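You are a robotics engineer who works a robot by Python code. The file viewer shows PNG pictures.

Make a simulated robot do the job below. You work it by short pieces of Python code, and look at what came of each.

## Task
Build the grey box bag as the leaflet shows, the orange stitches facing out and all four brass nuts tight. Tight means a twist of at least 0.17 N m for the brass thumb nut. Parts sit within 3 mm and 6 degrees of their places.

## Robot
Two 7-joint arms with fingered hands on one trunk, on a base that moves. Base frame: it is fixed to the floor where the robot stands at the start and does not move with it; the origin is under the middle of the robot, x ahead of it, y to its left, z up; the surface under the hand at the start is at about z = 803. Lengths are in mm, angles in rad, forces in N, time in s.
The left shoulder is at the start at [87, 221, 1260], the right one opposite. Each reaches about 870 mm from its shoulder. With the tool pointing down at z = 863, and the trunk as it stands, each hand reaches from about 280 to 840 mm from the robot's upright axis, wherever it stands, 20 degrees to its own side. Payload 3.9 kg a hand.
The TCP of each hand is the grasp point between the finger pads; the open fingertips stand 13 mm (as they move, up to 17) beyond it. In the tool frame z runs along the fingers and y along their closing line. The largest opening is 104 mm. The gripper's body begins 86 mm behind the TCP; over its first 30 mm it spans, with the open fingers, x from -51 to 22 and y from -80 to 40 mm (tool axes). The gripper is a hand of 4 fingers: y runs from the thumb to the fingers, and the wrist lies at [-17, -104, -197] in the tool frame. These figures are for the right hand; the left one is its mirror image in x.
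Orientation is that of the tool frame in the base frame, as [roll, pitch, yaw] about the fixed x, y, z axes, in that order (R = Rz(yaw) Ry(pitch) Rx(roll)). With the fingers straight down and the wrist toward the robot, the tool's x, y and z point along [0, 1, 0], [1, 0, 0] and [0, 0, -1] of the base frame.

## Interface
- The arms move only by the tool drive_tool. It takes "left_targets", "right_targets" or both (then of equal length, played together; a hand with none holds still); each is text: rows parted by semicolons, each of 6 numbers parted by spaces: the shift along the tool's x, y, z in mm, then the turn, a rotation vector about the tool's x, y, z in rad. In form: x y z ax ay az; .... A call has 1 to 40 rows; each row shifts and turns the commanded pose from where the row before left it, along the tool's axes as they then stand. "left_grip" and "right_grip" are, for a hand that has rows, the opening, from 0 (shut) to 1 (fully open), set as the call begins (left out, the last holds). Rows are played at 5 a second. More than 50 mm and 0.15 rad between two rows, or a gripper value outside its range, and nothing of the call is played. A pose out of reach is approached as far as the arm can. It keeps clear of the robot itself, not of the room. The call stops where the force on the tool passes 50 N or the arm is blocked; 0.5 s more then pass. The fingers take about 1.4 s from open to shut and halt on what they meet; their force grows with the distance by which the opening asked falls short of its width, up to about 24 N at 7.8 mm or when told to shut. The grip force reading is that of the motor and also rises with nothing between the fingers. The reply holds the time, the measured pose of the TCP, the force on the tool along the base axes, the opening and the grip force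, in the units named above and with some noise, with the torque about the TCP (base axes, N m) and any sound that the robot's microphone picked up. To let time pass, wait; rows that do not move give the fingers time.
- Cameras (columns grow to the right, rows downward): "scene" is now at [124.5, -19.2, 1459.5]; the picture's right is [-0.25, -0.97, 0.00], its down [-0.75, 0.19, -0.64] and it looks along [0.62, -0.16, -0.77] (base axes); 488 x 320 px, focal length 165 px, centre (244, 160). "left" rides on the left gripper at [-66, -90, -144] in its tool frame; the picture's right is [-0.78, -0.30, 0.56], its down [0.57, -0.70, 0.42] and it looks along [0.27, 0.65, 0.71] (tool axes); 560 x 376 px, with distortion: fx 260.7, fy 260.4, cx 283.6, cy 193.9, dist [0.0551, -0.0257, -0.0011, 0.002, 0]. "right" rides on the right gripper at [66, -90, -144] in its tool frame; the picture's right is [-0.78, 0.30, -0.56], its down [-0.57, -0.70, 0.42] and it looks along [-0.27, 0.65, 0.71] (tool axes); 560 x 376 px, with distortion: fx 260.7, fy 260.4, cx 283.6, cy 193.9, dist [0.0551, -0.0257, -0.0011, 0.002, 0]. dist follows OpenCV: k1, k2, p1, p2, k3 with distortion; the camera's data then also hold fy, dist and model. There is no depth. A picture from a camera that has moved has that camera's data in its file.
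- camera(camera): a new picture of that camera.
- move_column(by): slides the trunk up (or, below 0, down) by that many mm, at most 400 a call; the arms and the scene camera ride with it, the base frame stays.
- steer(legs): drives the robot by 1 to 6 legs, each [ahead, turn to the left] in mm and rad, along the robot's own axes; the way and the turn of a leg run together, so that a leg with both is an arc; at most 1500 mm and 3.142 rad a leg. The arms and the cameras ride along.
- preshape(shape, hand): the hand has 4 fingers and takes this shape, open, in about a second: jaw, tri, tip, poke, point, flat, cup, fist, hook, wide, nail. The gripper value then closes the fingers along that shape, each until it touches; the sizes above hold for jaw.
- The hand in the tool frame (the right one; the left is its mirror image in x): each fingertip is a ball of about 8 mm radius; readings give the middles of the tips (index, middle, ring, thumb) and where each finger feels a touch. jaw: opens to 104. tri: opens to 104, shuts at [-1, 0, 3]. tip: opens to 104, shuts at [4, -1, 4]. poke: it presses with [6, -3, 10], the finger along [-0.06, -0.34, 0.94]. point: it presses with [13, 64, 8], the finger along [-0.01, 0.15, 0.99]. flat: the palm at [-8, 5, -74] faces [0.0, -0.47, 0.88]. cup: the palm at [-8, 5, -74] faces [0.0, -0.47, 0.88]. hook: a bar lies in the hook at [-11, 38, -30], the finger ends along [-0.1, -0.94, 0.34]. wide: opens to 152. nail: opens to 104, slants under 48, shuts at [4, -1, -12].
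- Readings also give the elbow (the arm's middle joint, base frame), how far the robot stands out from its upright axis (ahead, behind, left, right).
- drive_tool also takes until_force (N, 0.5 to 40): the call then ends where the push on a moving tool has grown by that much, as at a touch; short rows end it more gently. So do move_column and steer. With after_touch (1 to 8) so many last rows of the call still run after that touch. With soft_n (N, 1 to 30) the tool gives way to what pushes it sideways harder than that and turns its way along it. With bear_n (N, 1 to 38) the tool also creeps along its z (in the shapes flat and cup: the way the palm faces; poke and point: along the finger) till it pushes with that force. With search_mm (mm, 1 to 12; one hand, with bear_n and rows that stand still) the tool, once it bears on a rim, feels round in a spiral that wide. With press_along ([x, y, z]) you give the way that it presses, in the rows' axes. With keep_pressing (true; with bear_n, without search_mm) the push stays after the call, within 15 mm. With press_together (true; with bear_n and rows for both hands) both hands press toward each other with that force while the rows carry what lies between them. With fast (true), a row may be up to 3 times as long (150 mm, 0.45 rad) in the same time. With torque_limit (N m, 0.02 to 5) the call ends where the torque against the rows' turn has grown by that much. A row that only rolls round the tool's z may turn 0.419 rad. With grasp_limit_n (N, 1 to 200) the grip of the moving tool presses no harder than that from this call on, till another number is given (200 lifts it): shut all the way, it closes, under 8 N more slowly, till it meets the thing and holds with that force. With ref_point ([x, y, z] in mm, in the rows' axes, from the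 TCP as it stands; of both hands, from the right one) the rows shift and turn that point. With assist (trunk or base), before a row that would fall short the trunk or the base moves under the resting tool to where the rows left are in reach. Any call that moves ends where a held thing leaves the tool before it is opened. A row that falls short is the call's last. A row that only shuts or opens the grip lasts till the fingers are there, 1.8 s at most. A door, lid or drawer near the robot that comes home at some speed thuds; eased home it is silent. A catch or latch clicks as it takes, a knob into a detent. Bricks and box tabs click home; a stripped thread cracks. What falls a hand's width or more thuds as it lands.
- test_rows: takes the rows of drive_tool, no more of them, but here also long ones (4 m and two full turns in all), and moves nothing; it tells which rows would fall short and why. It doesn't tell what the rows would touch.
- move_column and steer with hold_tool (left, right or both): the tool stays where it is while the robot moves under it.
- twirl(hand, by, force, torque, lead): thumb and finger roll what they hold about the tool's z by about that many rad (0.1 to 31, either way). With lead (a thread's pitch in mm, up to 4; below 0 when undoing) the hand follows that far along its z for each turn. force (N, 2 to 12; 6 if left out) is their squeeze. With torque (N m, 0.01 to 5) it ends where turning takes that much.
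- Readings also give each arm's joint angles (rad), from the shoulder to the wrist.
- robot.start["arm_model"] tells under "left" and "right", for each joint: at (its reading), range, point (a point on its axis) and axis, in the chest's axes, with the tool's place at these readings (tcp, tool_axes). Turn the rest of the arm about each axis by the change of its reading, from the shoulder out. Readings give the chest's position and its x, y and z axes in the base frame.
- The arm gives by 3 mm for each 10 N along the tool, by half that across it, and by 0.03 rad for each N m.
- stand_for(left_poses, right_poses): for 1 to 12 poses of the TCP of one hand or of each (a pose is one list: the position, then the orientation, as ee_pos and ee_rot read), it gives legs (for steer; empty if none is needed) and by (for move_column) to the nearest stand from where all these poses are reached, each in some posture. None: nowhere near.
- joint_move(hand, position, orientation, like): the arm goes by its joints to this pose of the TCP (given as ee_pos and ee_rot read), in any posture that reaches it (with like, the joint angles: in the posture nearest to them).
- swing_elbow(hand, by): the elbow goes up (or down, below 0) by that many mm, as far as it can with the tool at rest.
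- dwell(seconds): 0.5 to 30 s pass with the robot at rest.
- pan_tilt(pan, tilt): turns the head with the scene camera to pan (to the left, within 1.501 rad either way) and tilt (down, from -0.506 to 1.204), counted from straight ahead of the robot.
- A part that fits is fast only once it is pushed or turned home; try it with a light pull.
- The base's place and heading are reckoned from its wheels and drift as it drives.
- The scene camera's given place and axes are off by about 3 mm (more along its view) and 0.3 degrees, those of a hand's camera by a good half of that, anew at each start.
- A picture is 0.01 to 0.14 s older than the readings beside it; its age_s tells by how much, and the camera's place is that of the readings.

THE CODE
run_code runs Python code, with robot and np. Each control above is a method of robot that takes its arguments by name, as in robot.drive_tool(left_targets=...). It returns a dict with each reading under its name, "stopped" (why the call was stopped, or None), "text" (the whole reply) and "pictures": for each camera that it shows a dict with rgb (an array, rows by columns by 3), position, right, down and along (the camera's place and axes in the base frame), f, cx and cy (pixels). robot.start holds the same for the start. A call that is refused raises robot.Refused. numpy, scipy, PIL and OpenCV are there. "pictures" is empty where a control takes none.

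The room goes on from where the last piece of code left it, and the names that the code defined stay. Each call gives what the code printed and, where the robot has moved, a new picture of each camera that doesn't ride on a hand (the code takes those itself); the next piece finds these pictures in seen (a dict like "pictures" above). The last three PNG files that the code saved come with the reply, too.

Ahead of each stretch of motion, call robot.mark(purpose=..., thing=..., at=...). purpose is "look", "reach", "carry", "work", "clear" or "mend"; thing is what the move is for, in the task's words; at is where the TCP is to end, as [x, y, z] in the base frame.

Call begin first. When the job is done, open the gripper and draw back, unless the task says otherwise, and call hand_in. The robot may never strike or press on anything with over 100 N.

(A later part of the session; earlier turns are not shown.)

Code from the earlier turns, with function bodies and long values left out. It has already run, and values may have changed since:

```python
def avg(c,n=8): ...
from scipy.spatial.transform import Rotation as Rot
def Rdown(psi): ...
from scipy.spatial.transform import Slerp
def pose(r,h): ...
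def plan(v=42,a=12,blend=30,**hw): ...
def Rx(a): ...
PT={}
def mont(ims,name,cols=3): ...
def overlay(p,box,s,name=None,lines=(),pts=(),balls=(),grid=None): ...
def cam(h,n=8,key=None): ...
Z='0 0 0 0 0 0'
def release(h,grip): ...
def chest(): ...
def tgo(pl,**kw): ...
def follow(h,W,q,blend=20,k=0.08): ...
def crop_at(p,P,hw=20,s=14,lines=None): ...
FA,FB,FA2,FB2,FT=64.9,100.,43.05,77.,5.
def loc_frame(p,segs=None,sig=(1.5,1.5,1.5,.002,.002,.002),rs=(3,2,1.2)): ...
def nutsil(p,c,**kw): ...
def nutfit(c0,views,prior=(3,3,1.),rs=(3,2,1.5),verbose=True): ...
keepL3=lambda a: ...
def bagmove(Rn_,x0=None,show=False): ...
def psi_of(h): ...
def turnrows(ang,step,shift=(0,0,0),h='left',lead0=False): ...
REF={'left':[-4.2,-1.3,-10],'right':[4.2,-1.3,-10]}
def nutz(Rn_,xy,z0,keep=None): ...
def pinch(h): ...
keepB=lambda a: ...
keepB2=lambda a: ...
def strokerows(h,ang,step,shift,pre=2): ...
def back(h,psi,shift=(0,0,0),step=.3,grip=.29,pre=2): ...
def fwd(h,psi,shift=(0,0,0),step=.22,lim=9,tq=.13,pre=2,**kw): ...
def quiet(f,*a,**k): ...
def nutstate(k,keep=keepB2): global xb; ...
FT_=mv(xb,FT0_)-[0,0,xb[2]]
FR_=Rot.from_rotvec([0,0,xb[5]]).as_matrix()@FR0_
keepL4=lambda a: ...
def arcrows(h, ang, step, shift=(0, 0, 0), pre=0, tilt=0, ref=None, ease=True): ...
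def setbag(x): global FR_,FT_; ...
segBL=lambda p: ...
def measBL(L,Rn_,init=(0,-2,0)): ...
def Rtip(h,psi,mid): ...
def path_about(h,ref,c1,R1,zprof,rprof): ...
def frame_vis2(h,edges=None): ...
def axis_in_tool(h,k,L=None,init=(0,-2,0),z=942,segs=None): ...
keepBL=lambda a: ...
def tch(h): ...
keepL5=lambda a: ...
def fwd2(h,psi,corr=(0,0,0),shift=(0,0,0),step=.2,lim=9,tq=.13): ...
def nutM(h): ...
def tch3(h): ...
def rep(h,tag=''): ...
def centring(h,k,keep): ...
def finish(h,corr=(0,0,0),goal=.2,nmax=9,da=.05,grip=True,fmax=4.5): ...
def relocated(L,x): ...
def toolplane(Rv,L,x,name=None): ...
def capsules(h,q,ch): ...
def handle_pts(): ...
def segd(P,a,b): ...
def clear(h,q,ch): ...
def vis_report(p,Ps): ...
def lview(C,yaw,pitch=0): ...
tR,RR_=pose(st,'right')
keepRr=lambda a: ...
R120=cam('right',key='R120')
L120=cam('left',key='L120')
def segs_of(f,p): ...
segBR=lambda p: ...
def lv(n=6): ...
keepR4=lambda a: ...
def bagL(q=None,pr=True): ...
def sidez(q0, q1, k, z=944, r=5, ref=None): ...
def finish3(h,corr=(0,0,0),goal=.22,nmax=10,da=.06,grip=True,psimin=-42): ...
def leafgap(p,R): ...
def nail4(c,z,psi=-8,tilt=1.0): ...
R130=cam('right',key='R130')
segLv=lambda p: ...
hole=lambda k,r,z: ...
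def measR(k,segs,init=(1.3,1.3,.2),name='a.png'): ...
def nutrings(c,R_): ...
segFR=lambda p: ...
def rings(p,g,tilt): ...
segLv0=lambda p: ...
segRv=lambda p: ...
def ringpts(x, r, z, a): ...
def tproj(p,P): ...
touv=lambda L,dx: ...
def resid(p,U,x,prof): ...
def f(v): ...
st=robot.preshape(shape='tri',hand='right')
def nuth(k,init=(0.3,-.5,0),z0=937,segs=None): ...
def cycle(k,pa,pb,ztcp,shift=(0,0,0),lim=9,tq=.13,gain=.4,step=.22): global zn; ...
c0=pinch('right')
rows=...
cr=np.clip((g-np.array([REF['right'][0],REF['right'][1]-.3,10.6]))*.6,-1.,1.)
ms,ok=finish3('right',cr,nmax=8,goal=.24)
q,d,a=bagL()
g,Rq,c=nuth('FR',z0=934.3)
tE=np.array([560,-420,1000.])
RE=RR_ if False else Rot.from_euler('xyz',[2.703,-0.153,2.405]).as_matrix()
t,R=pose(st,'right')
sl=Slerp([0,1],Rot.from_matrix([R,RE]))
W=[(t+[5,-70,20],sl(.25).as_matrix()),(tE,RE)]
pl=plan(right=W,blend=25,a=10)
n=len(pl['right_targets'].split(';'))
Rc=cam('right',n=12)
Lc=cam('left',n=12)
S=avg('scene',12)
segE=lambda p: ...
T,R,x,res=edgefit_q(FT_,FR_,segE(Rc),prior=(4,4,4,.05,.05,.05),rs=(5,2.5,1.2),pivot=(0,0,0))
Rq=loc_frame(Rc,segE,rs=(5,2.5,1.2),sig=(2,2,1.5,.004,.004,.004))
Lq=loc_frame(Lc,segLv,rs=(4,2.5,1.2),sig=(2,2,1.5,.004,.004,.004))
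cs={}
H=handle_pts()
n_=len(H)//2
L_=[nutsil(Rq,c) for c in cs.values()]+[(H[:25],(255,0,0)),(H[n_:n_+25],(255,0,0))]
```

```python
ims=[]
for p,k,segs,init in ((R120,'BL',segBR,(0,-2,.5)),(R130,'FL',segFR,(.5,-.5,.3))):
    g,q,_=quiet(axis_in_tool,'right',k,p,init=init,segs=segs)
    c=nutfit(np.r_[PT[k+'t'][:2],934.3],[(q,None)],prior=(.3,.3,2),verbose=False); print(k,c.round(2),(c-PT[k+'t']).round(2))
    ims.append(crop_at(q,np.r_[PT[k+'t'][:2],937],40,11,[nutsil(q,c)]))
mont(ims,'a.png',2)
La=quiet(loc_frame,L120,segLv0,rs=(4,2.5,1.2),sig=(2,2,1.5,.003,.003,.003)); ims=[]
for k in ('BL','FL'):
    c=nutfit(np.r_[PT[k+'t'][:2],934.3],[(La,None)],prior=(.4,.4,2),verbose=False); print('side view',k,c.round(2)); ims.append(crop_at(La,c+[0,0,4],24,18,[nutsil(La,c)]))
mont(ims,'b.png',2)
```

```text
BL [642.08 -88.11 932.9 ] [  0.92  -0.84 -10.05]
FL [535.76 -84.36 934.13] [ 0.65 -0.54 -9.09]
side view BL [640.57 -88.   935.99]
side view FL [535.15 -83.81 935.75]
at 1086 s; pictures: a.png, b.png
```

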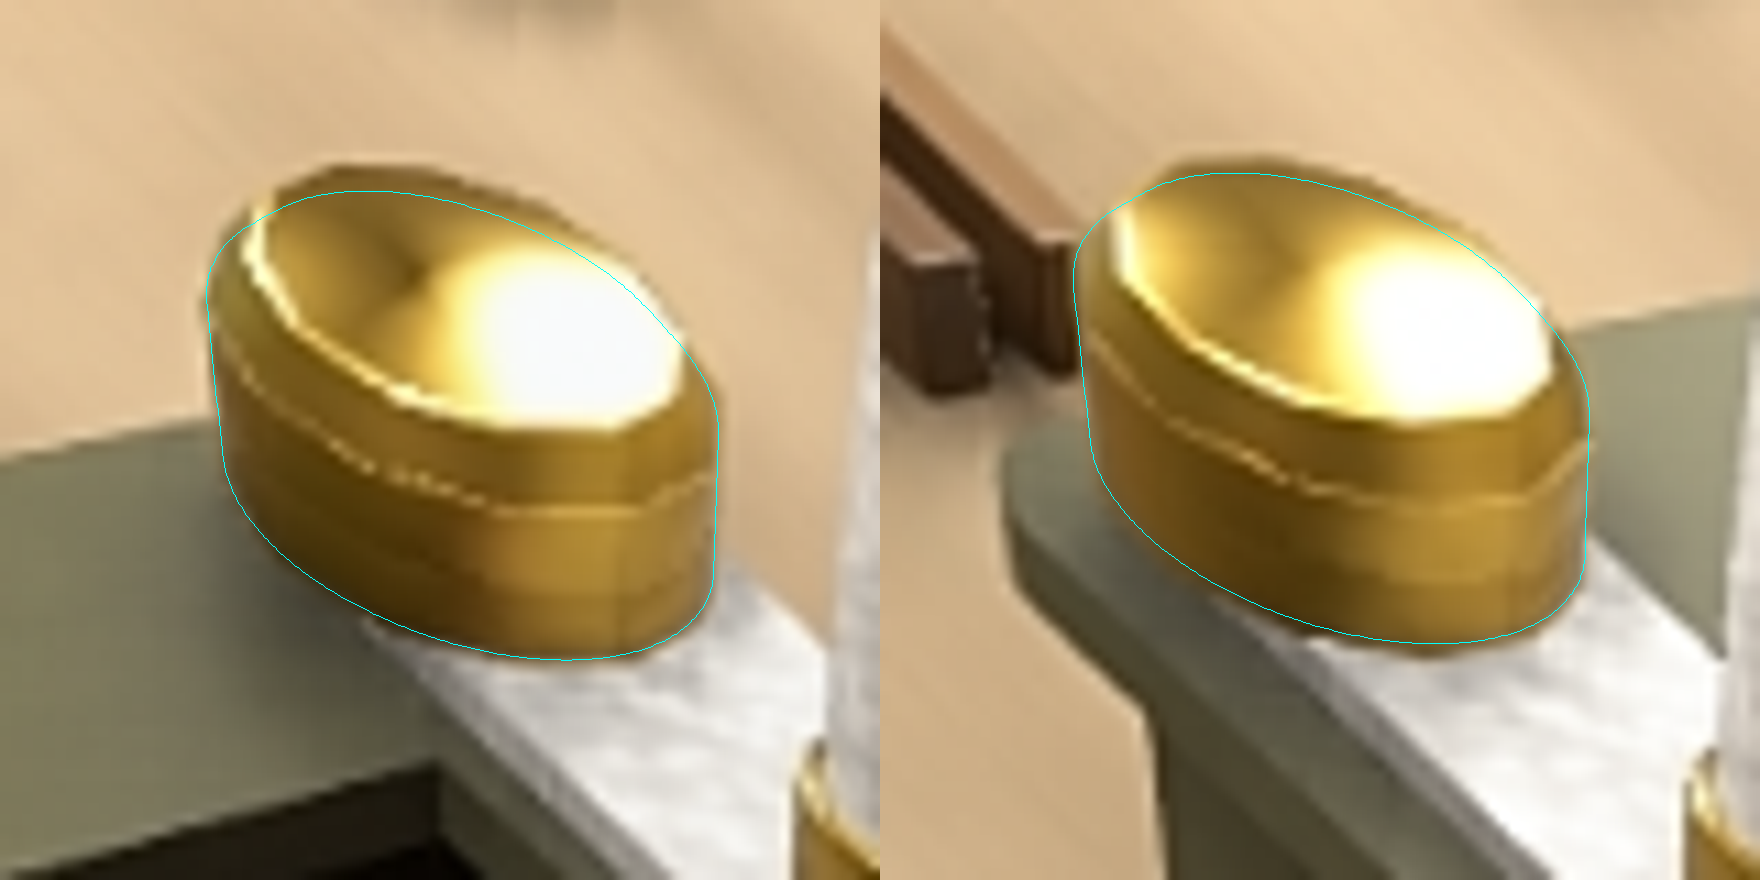

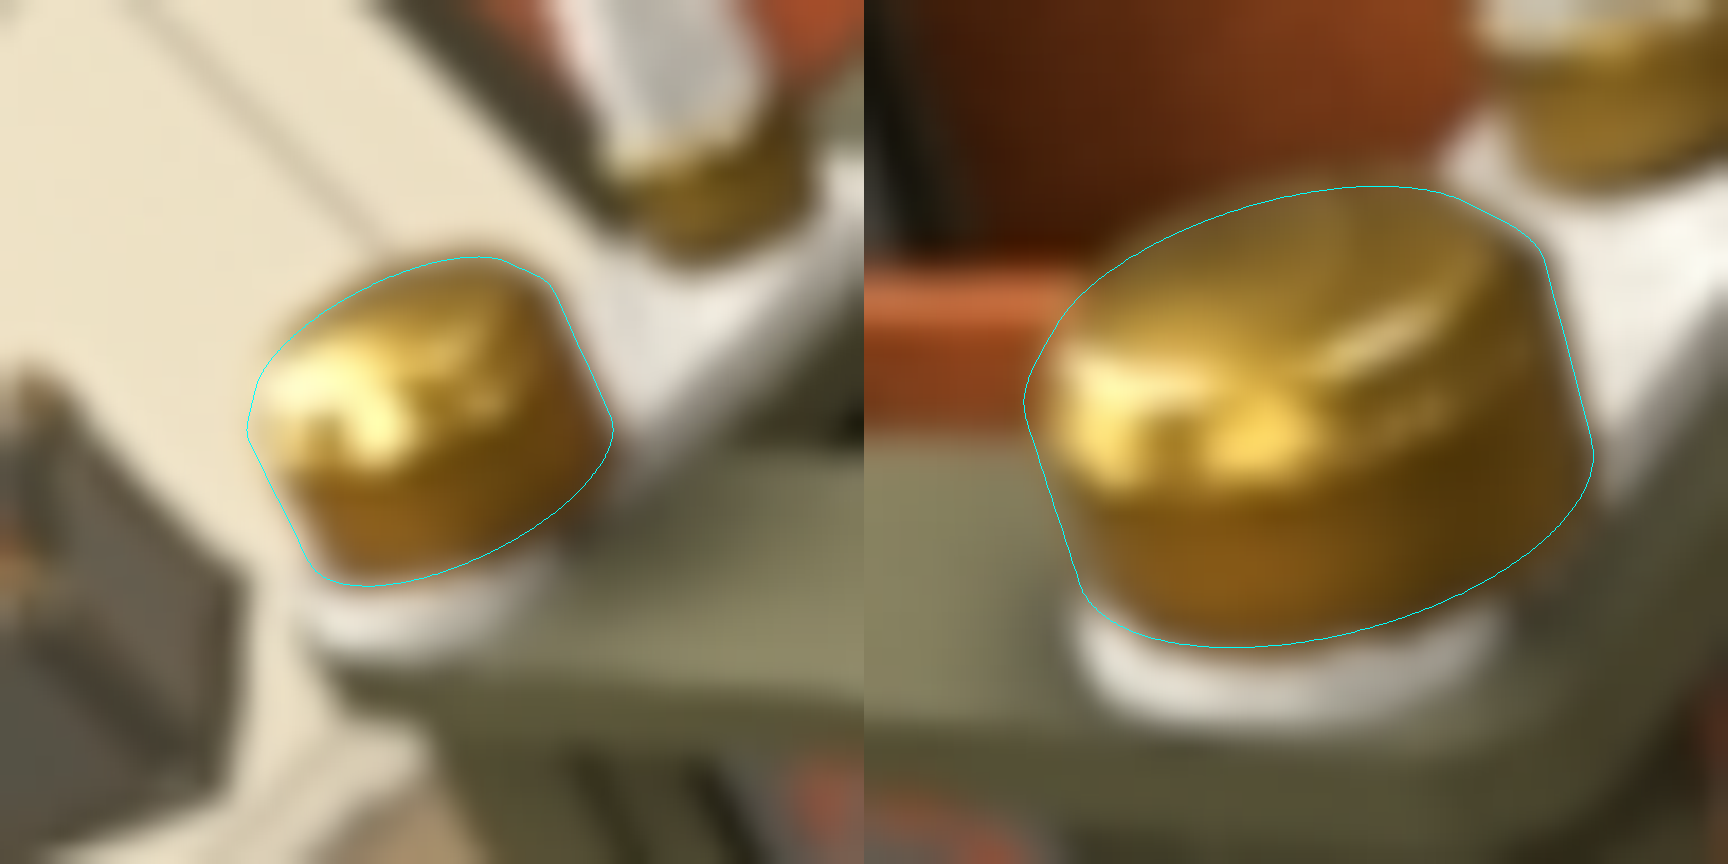

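Request:
hand_in()

```text
Handed in.
```

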